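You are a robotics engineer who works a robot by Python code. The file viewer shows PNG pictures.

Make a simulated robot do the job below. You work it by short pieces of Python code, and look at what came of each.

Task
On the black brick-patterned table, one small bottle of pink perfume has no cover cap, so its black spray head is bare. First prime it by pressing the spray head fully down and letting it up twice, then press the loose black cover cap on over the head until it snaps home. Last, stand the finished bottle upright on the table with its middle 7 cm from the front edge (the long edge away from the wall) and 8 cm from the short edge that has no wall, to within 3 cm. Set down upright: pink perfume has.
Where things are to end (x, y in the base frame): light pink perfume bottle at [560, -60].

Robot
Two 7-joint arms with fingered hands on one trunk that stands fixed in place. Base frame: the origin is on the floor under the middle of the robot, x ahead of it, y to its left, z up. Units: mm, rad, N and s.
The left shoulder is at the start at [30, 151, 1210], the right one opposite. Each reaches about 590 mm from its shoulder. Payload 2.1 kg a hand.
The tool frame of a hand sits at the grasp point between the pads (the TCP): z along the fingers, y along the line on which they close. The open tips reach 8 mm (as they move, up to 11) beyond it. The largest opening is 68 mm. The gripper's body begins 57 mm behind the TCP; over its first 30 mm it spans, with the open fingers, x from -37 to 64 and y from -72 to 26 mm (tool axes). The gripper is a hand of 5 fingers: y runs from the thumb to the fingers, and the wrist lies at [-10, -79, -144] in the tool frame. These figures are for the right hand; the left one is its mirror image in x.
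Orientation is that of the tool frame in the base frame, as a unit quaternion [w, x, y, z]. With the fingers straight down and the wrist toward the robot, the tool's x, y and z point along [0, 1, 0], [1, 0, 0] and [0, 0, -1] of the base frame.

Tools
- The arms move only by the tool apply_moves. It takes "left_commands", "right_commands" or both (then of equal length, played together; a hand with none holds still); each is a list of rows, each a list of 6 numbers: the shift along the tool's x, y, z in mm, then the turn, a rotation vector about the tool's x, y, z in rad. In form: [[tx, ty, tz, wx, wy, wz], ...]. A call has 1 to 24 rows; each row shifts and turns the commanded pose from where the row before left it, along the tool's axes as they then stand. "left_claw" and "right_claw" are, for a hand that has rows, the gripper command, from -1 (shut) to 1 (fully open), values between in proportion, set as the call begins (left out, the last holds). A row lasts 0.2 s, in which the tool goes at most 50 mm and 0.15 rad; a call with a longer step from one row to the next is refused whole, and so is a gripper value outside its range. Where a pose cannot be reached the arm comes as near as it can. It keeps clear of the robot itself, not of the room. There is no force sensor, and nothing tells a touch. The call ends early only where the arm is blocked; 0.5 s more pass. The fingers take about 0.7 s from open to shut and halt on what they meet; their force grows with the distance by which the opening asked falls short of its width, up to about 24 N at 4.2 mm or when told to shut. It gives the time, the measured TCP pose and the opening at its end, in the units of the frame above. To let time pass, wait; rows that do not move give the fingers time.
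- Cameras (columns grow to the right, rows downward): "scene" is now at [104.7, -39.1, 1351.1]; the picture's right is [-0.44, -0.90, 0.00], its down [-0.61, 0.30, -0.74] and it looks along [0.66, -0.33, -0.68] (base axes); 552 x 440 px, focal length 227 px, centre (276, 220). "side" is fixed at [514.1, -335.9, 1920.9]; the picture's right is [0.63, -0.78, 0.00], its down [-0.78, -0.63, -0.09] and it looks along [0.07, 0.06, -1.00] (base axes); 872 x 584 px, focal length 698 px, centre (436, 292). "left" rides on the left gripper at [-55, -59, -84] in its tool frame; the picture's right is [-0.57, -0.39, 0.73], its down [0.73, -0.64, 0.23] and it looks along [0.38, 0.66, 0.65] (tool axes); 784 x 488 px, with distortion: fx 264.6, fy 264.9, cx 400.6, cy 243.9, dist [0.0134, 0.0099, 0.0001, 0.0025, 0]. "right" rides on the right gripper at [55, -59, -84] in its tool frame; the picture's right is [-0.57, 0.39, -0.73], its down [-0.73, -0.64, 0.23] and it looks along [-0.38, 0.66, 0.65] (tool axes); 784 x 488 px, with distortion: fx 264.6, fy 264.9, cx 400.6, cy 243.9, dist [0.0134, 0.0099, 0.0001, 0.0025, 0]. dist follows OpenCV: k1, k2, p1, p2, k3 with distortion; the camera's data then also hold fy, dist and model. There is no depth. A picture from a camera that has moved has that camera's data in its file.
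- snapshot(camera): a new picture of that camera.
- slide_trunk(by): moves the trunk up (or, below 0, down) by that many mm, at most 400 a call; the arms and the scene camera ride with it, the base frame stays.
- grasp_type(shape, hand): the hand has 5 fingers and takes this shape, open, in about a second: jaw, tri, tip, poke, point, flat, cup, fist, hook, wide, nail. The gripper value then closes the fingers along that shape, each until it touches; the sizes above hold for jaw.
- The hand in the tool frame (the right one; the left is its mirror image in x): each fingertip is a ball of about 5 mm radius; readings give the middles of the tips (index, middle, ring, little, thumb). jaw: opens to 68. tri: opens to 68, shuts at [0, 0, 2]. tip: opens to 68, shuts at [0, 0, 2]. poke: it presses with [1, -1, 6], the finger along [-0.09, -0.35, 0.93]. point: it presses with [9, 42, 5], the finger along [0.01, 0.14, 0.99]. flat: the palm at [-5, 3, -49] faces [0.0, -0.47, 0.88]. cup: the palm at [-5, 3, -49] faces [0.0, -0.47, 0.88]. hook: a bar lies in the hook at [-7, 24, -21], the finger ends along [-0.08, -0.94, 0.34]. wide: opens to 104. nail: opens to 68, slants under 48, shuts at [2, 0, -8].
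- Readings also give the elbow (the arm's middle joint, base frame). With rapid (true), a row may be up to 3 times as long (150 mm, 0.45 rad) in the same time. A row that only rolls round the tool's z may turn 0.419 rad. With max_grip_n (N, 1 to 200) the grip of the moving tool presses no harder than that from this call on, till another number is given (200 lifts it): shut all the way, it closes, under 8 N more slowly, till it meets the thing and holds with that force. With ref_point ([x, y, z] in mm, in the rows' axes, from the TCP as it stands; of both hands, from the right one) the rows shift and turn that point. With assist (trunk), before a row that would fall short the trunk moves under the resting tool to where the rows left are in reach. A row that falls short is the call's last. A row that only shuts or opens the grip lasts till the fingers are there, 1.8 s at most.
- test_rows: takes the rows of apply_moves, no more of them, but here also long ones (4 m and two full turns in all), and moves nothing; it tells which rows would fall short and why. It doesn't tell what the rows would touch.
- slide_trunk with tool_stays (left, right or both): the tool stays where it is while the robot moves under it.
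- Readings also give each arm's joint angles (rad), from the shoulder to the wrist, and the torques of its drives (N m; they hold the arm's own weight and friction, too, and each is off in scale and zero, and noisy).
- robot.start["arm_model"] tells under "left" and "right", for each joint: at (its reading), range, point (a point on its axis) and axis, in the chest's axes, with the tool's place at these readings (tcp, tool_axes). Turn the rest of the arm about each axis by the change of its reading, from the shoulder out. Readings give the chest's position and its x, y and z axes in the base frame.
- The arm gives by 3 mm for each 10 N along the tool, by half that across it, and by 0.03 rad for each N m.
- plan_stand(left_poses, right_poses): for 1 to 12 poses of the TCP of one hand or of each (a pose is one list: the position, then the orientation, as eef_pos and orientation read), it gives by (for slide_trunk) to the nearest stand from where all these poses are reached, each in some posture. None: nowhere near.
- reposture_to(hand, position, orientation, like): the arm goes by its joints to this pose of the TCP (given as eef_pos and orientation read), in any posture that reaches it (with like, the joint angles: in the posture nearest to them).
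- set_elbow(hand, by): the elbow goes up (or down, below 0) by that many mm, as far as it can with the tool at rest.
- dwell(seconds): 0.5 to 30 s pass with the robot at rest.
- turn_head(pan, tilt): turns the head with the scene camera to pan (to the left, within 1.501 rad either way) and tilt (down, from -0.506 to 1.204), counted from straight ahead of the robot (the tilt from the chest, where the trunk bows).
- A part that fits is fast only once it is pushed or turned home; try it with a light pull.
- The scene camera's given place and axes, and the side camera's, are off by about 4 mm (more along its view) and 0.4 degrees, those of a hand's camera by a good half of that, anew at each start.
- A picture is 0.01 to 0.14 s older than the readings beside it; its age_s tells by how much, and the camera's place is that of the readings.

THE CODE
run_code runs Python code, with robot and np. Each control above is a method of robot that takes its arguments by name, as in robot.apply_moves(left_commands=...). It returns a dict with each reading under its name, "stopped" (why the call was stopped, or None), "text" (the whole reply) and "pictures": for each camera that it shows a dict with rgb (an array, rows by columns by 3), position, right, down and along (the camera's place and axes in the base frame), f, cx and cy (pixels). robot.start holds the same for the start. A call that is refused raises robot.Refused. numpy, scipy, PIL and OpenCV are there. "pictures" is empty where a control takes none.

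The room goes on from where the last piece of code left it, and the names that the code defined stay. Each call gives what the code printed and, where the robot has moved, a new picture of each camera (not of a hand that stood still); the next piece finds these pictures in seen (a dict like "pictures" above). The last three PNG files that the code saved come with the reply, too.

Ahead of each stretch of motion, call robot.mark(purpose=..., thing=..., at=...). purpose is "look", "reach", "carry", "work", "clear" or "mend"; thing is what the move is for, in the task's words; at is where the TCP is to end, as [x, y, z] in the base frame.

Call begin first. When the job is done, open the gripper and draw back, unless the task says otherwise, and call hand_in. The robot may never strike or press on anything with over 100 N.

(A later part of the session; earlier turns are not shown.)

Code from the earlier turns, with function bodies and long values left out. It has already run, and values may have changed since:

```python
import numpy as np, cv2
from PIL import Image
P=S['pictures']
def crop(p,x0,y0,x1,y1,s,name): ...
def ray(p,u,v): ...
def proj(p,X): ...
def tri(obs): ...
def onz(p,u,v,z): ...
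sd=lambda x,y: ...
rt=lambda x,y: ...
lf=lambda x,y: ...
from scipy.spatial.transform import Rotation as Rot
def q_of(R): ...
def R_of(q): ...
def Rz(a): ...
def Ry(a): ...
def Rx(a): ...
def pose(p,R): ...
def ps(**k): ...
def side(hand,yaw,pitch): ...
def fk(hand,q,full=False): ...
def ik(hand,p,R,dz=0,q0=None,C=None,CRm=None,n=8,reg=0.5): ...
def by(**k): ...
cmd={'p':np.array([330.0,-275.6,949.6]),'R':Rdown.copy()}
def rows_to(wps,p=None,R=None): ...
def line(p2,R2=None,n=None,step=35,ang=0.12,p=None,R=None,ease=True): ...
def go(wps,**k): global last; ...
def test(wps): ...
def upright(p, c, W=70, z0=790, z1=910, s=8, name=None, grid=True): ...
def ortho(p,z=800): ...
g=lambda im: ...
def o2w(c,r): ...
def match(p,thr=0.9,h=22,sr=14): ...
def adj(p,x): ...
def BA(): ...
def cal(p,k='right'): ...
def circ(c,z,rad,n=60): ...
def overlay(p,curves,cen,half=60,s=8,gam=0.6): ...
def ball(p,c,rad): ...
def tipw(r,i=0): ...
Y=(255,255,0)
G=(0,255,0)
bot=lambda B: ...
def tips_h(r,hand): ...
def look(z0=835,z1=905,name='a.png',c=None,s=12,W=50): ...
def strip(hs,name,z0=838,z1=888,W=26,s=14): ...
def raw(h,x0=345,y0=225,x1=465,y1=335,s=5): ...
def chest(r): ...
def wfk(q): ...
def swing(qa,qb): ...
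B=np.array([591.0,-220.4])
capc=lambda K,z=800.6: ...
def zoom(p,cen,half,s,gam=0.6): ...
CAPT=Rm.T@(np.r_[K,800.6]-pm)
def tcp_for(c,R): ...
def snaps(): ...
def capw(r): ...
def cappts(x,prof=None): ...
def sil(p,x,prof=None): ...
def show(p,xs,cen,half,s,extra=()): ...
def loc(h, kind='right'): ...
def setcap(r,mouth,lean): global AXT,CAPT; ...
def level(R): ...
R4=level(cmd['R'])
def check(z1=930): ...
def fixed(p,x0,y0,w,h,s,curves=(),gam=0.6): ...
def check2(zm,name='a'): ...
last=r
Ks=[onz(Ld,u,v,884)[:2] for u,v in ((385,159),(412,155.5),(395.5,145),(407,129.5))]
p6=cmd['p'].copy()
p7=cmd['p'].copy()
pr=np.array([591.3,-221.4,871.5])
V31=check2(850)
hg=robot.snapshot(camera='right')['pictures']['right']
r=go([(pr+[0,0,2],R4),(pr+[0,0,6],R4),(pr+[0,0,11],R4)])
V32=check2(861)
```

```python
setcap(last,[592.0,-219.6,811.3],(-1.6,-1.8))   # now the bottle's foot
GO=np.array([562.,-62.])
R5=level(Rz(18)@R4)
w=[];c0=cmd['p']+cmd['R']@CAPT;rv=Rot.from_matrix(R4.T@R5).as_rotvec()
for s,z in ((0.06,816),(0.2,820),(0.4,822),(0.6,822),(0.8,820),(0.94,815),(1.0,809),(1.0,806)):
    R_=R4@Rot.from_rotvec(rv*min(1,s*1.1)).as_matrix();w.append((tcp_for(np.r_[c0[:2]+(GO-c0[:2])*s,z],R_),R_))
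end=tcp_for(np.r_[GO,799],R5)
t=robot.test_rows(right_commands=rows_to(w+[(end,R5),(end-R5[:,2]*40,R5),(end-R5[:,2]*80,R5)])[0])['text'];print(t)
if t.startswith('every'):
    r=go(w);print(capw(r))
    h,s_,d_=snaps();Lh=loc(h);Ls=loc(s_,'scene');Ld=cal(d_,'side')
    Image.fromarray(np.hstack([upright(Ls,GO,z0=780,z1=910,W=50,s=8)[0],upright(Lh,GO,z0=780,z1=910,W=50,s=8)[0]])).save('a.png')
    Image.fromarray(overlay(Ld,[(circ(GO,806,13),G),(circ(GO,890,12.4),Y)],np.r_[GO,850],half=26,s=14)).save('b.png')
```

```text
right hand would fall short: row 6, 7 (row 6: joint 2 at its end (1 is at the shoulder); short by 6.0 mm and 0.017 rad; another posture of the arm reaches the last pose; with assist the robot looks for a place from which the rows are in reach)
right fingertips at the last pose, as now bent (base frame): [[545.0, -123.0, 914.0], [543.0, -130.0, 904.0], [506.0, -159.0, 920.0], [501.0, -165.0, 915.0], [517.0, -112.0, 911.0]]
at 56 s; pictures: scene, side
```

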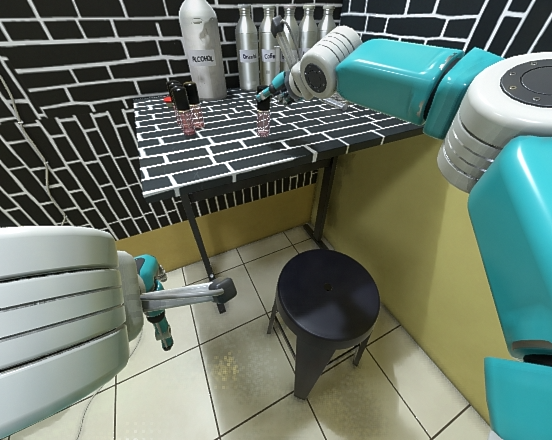

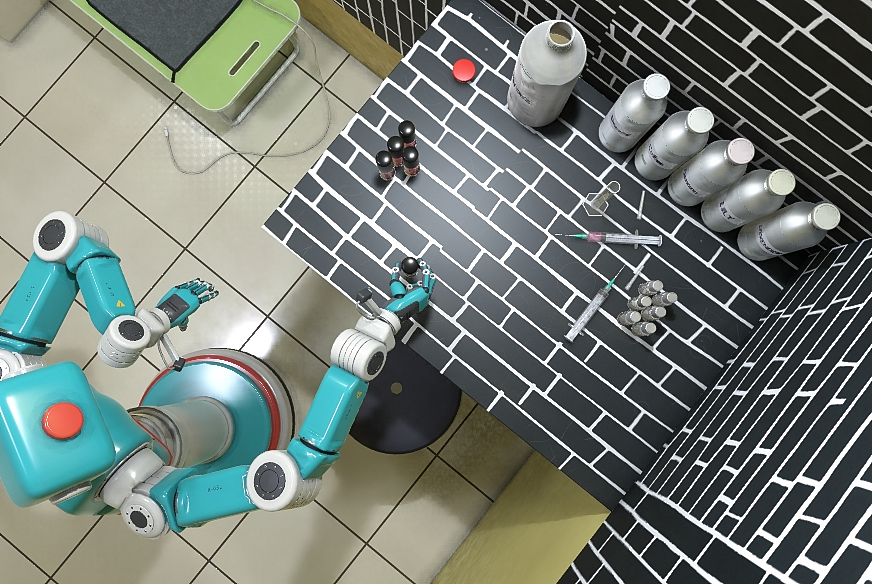

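```python
def carry(GO,dy,lev):
    R5=level(Rz(dy)@R4) if lev else Rz(dy)@R4
    w=[];rv=Rot.from_matrix(R4.T@R5).as_rotvec()
    for s,z in ((0.06,814),(0.2,816),(0.4,817),(0.6,817),(0.8,815),(0.94,811),(1.0,806)):
        R_=R4@Rot.from_rotvec(rv*min(1,s*1.05)).as_matrix();w.append((tcp_for(np.r_[c0[:2]+(GO-c0[:2])*s,z],R_),R_))
    end=tcp_for(np.r_[GO,799],R5)
    return w,R5,robot.test_rows(right_commands=rows_to(w+[(end,R5),(end-R5[:,2]*40,R5),(end-R5[:,2]*80,R5)])[0])['text']
for GO in (np.array([560.,-62]),np.array([558.,-66])):
  for dy in (12,17,22):
    for lev in (1,0):
        w,R5,t=carry(GO,dy,lev)
        e,q=ik('right',w[-1][0],R5,q0=last['right_joint angles'],C=chest(last)[0],CRm=chest(last)[1],n=1,reg=3)
        print(GO,dy,lev,t[:110].split('\n')[0],round(e,1),q.round(2))
```

```text
[560. -62.] 12 1 right hand would fall short: row 6, 7 (row 6: joint 2 at its end (1 is at the shoulder); short by 5.0 mm and 0 4.7 [-1.07  2.56  1.55  1.39  1.03 -0.83  2.07]
[560. -62.] 12 0 every row is in reach 0.2 [-0.98  2.56  1.4   1.39  1.05 -0.73  2.17]
[560. -62.] 17 1 right hand would fall short: row 7 (row 7: joint 2 at its end (1 is at the shoulder); short by 8.0 mm and 0.0  2.3 [-1.06  2.56  1.54  1.33  1.17 -0.75  1.91]
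[560. -62.] 17 0 every row is in reach 0.1 [-0.92  2.56  1.29  1.35  1.23 -0.59  2.03]
[560. -62.] 22 1 every row is in reach 1.6 [-1.05  2.56  1.52  1.27  1.34 -0.68  1.71]
[560. -62.] 22 0 every row is in reach 0.1 [-0.92  2.56  1.26  1.29  1.45 -0.51  1.79]
[558. -66.] 12 1 every row is in reach 1.3 [-1.04  2.56  1.51  1.38  1.06 -0.82  2.07]
[558. -66.] 12 0 every row is in reach 0.1 [-0.89  2.56  1.25  1.41  1.1  -0.66  2.23]
[558. -66.] 17 1 every row is in reach 0.3 [-0.97  2.56  1.39  1.33  1.24 -0.68  1.94]
[558. -66.] 17 0 every row is in reach 0.1 [-0.85  2.56  1.18  1.37  1.27 -0.53  2.07]
[558. -66.] 22 1 every row is in reach 0.2 [-0.95  2.56  1.34  1.27  1.44 -0.59  1.73]
[558. -66.] 22 0 every row is in reach 0.0 [-0.85  2.56  1.15  1.31  1.51 -0.45  1.8 ]
at 56 s; pictures: scene, side
```

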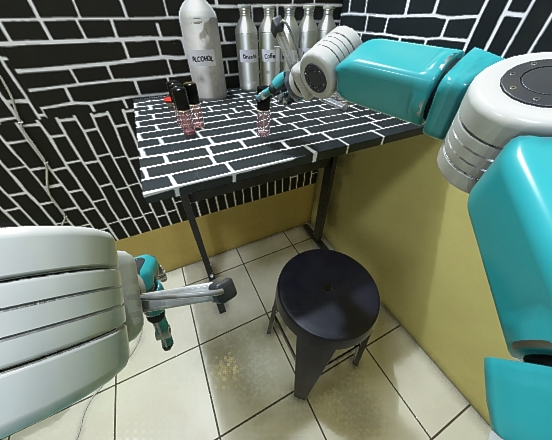

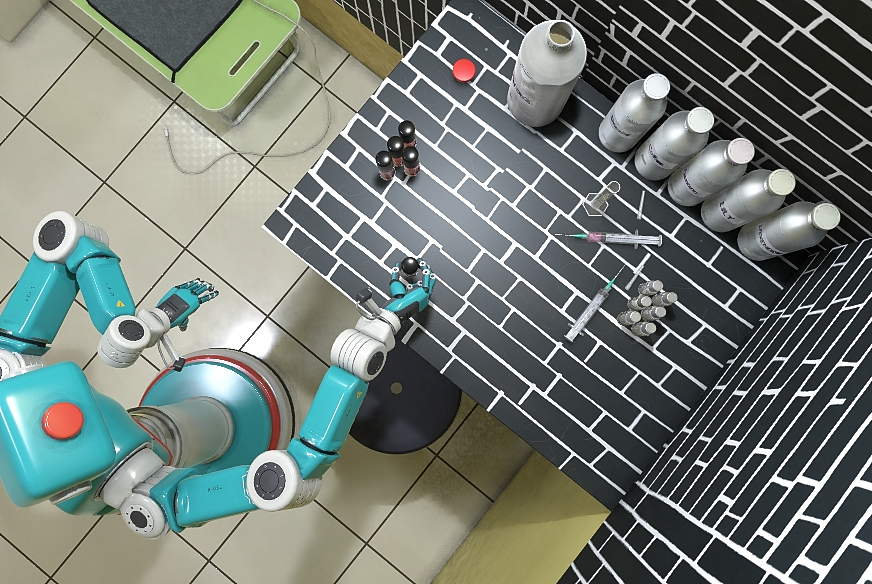

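```python
GO=np.array([560.,-64.]);w,R5,t=carry(GO,21,0);print(t)
if t.startswith('every'):
    r=go(w);print(capw(r))
    h,s_,d_=snaps();Lh=loc(h);Ls=loc(s_,'scene');Ld=cal(d_,'side')
    Image.fromarray(np.hstack([upright(Ls,GO,z0=780,z1=910,W=50,s=8)[0],upright(Lh,GO,z0=780,z1=910,W=50,s=8)[0]])).save('a.png')
    Image.fromarray(overlay(Ld,[(circ(GO,806,13),G),(circ(GO,890,12.4),Y)],np.r_[GO,850],half=26,s=14)).save('b.png')
```

```text
every row is in reach
right fingertips at the last pose, as now bent (base frame): [[543.0, -131.0, 912.0], [542.0, -137.0, 901.0], [507.0, -168.0, 915.0], [502.0, -174.0, 910.0], [515.0, -120.0, 908.0]]
t 58.6 stop None pos [558.8, -65.3, 875.6] err [-0.7  1.  -0.5] rot [-0.001 -0.001 -0.002] w 19.0
  tips [[6.5, 12.7, 3.0], [-5.7, 13.9, 2.3], [-16.4, -3.1, -42.3], [-23.9, -3.9, -45.4], [-0.2, -16.0, 2.2]] 
  q [-0.89, 2.546, 1.23, 1.332, 1.395, -0.508, 1.874] tau [5.1, 0.2, 2.75, -1.21, -0.18, 0.3, 0.0] chest [59.8, 0.6, 863.1]
(array([559.32281103, -63.04329035, 805.49341022]), array([-0.02070653, -0.03572442,  0.99914714]))
right 17 [-9.623e-01 -1.017e-01 -3.122e-01  1.000e-03 -1.000e-04 -1.400e-03]
scene 25 [-0.0266  0.0077  0.0387  0.0001  0.      0.0001]
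at 59 s; pictures: scene, right, side, a.png, b.png
```

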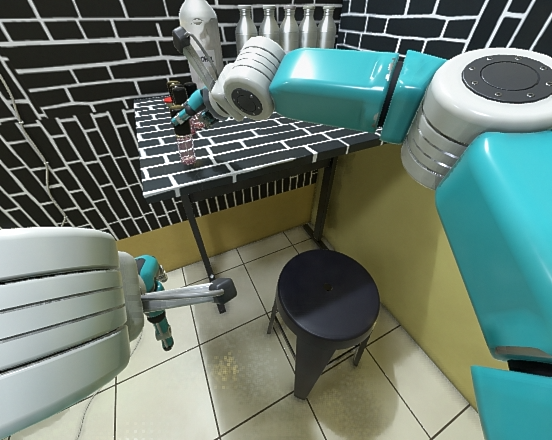

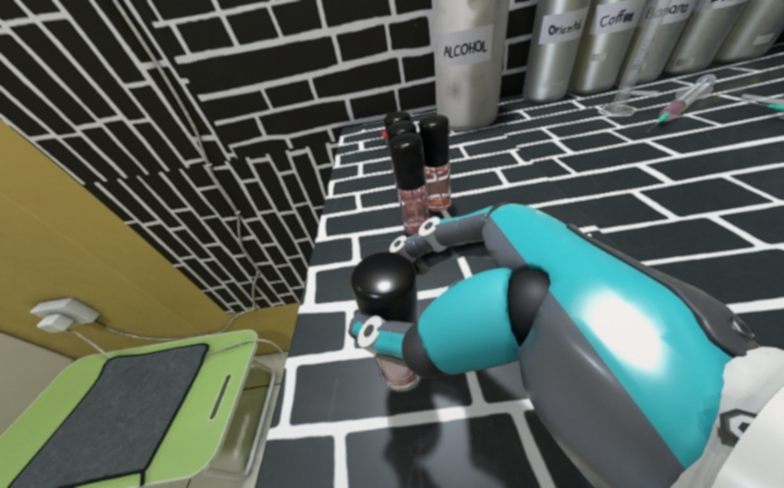

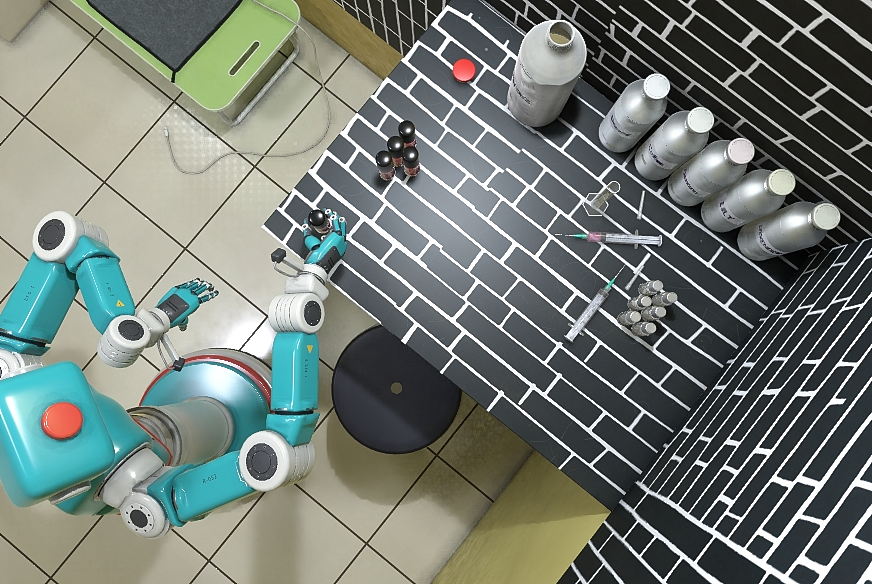

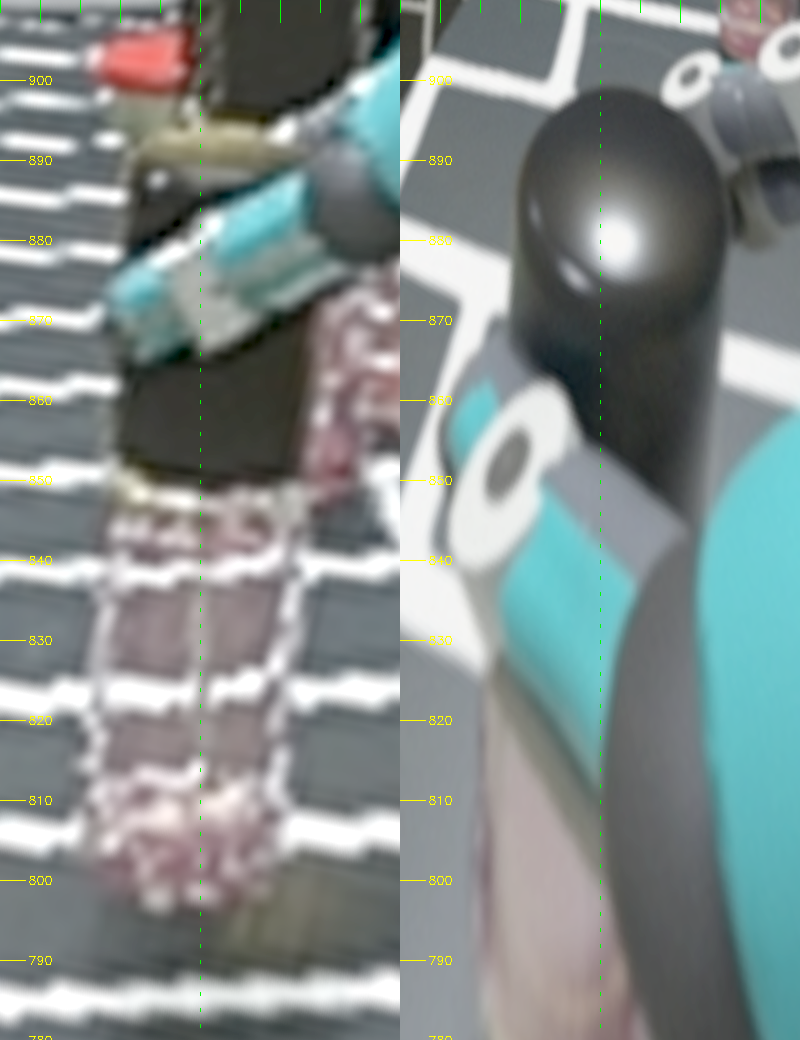

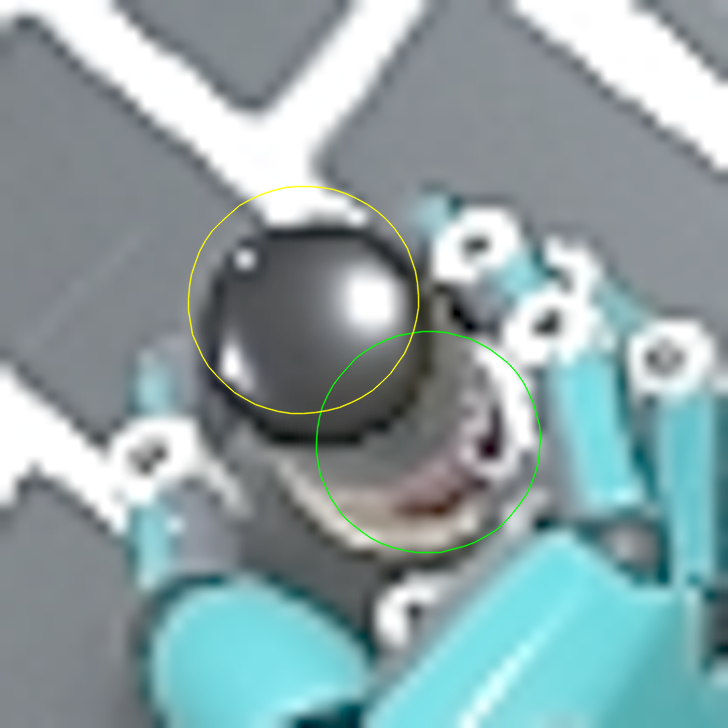

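```python
p8=cmd['p'].copy()
r=go([(p8+[0,0,-2],R5),(p8+[0,0.3,-4],R5),(p8+[0.3,1.5,-5.3],R5),(p8+[0.6,2.8,-5.8],R5)])
h,s_,d_=snaps();Ls1=loc(s_,'scene')
a=upright(Ls1,GO,z0=780,z1=910,W=50,s=8)[0]
Image.fromarray(a).save('a.png')
```

```text
t 59.7 stop None pos [560.7, -63.8, 870.9] err [ 0.6 -0.3  0.6] rot [-0.001  0.001 -0.   ] w 19.0
  tips [[5.1, 12.4, 2.7], [-6.3, 14.3, 2.1], [-16.4, -3.1, -42.3], [-23.9, -3.9, -45.4], [1.1, -17.2, 1.8]] 
  q [-0.901, 2.555, 1.223, 1.326, 1.375, -0.496, 1.892] tau [3.86, 0.72, 1.9, -1.14, -0.12, -0.05, -0.07] chest [59.5, 0.7, 863.2]
scene 25 [ 0.0004 -0.012   0.0273  0.0001  0.0001  0.0002]
at 60 s; pictures: scene, right, side, a.png
```

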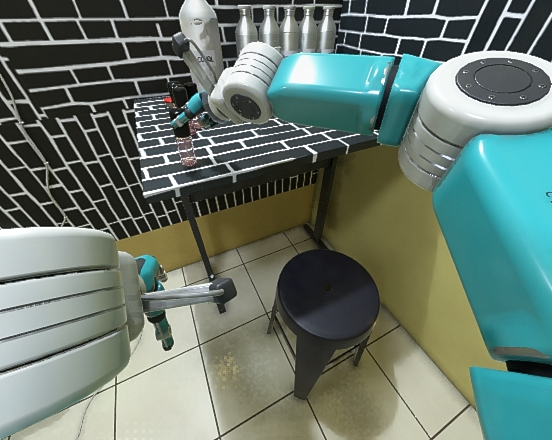

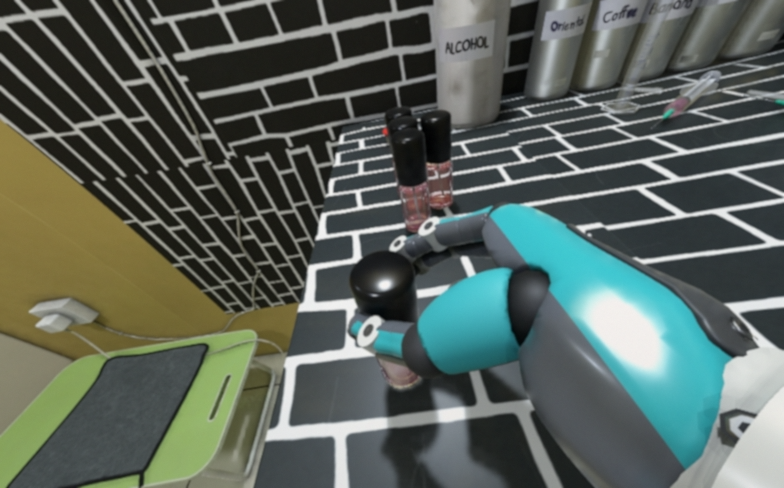

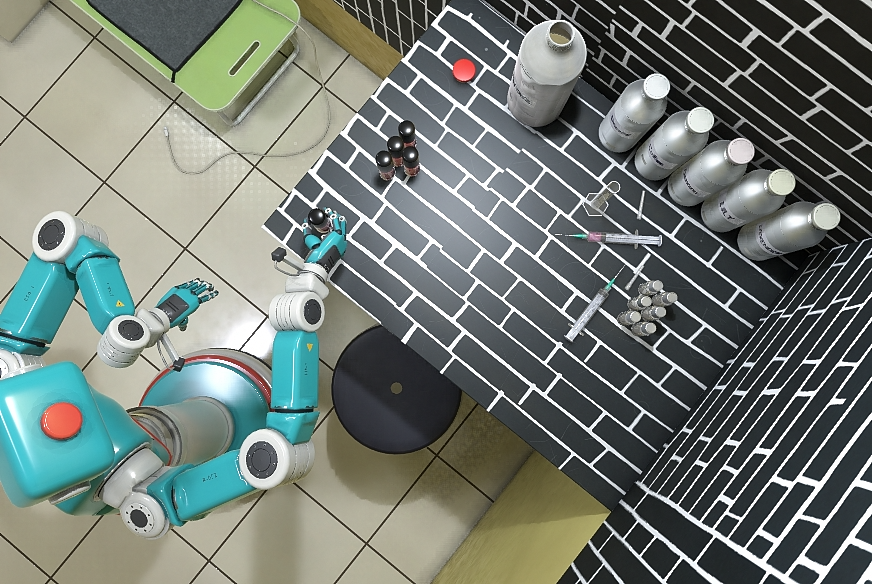

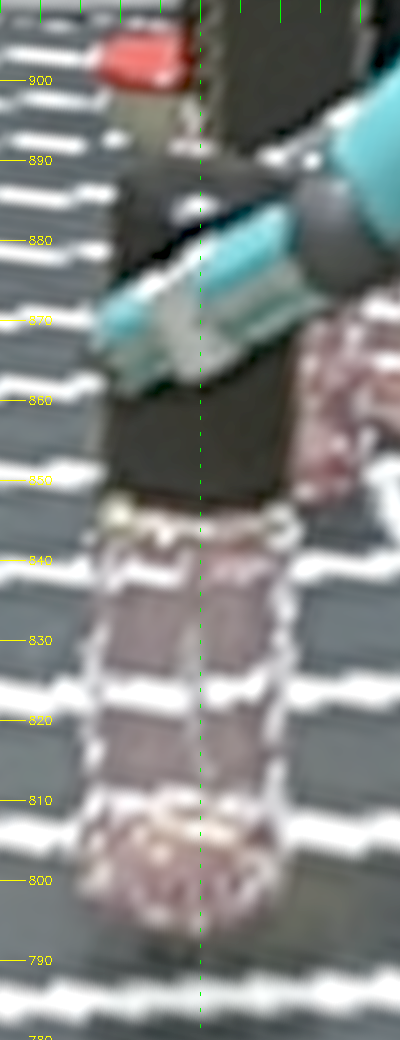

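```python
p9=cmd['p'].copy();zb=R5[:,2]
pe=p9-zb*125+[-20,-25,0]
robot.mark(purpose="clear",thing="pink perfume bottle",at=[float(x) for x in pe])
w=[(p9,R5)]*3+[(p9-zb*8,R5),(p9-zb*28,R5),(p9-zb*58,R5),(p9-zb*90+[-7,-8,0],R5),(p9-zb*115+[-16,-20,0],R5),(pe,R5)]
t=robot.test_rows(right_commands=rows_to(w)[0])['text'];print(t)
if t.startswith('every'):
    r=go(w,right_claw=1,max_grip_n=200)
    h,s_,d_=snaps();Lh=loc(h);Ls=loc(s_,'scene');Ld=cal(d_,'side')
    G2=[559.5,-62]
    Image.fromarray(np.hstack([upright(Lh,G2,z0=780,z1=910,W=50,s=8)[0],upright(Lh,Ks[0]+[-0.3,1.2],z0=780,z1=910,W=50,s=8)[0],upright(Ls,G2,z0=780,z1=910,W=50,s=8)[0]])).save('a.png')
    Image.fromarray(overlay(Ld,[(circ(G2,800.6,13),G),(circ(G2,884,12.4),Y),(circ([560,-60],800.6,30),(255,0,0))],np.r_[GO,820],half=70,s=6)).save('b.png')
    d0=np.abs(d_['rgb'].astype(int)-P['side']['rgb'].astype(int)).max(-1)
    Image.fromarray(np.clip(d0*3,0,255).astype(np.uint8)).save('c.png')
```

```text
every row is in reach
right fingertips at the last pose, as now bent (base frame): [[506.0, -187.0, 935.0], [505.0, -194.0, 925.0], [470.0, -225.0, 938.0], [466.0, -231.0, 933.0], [479.0, -177.0, 932.0]]
t 63.6 stop None pos [492.8, -185.6, 931.8] err [0.2 0.9 0.1] rot [ 0.     0.002 -0.002] w 65.3
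  tips [[5.6, 38.3, 1.8], [-6.0, 37.9, 2.5], [-15.9, -4.6, -36.7], [-24.1, -5.6, -41.0], [1.6, -39.9, 1.5]] 
  q [-0.735, 2.072, 1.37, 1.531, 1.735, -0.761, 1.386] tau [3.88, 2.26, 2.49, -0.76, -0.23, 0.31, 0.03] chest [60.0, -1.3, 864.2]
right 21 [-6.943e-01 -4.846e-01 -2.448e-01  6.000e-04 -1.700e-03 -3.000e-04]
scene 27 [0.0546 0.0168 0.0174 0.0001 0.0001 0.0002]
at 64 s; pictures: scene, right, side, a.png, b.png, c.png
```

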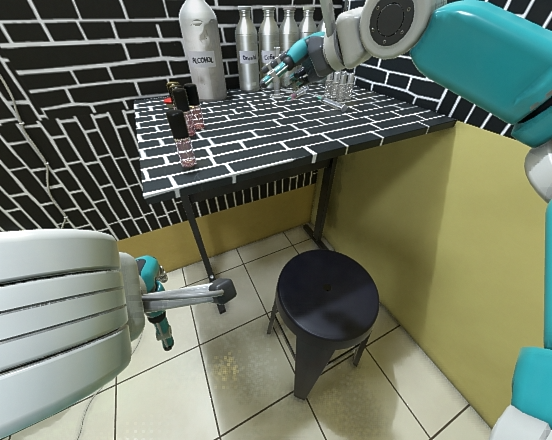

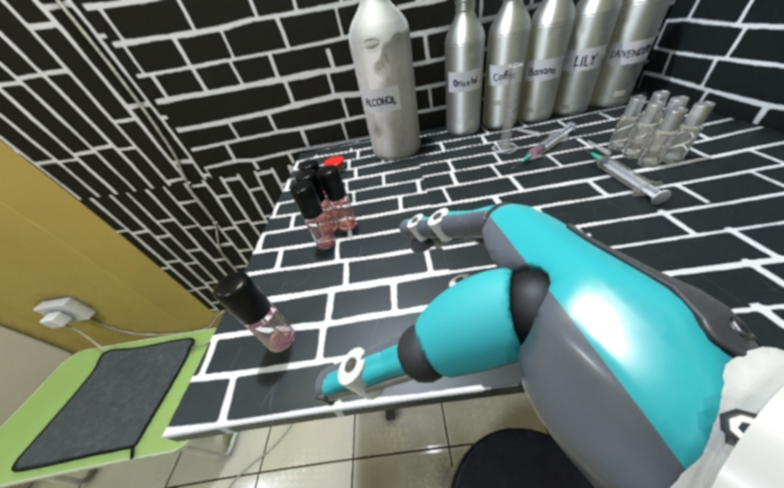

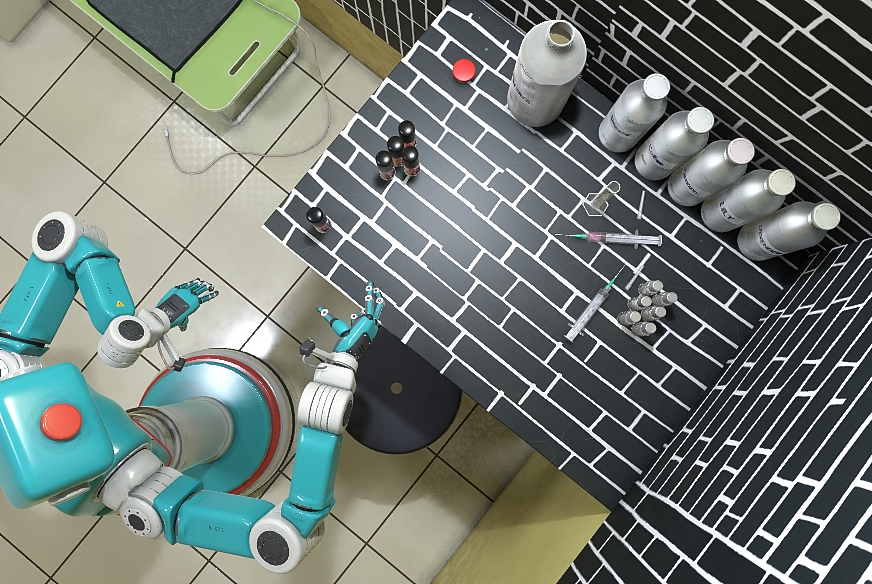

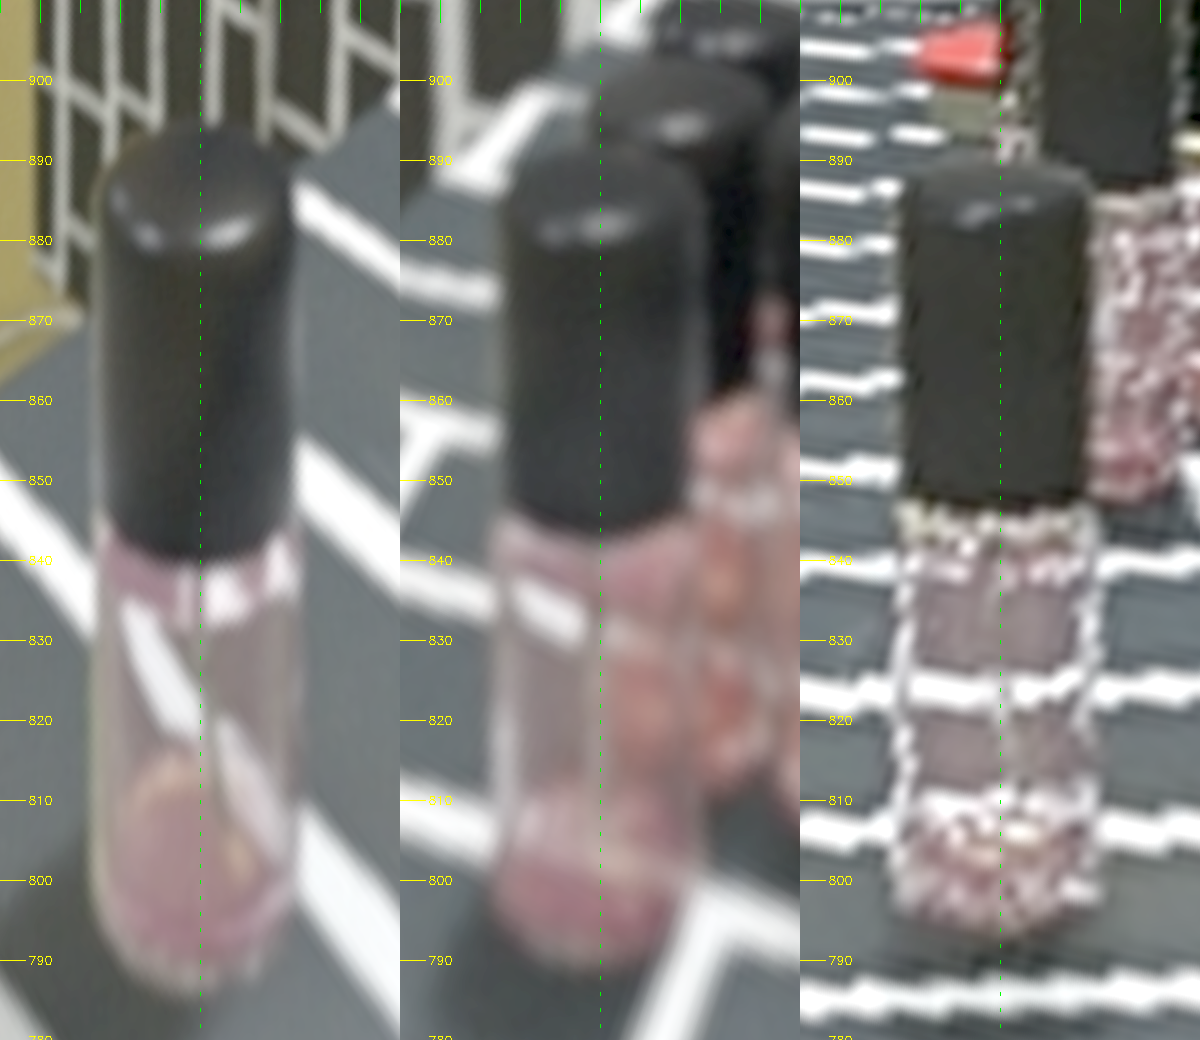

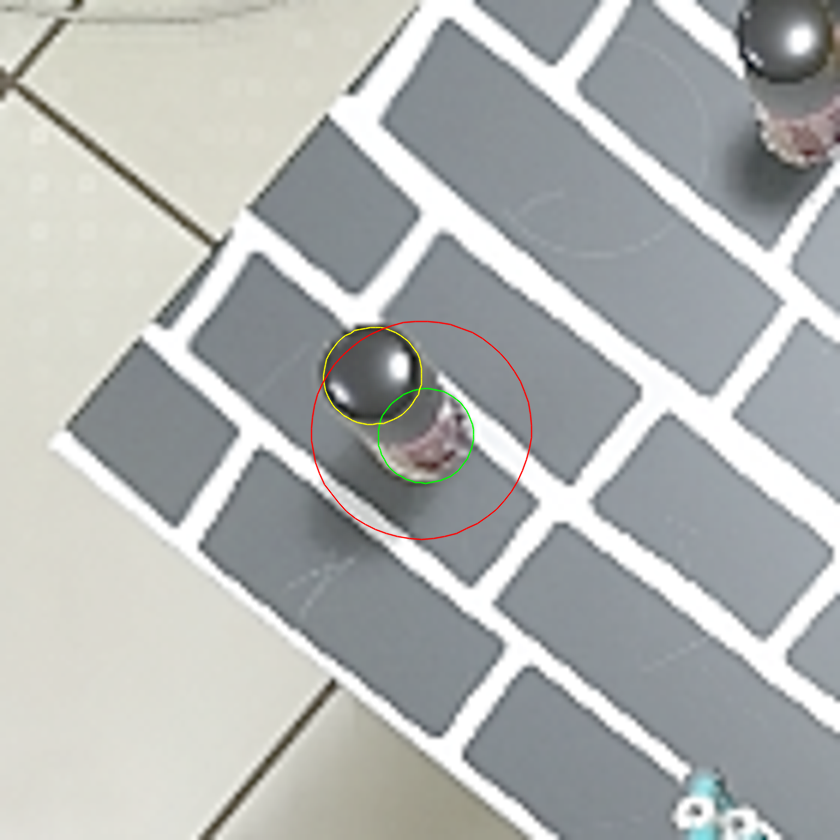

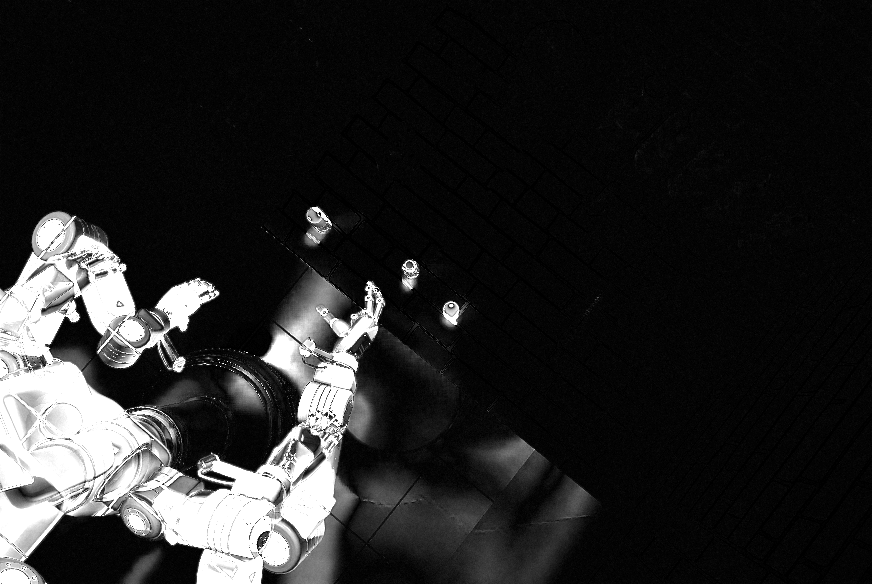

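Request:
hand_in()

```text
Handed in.
```

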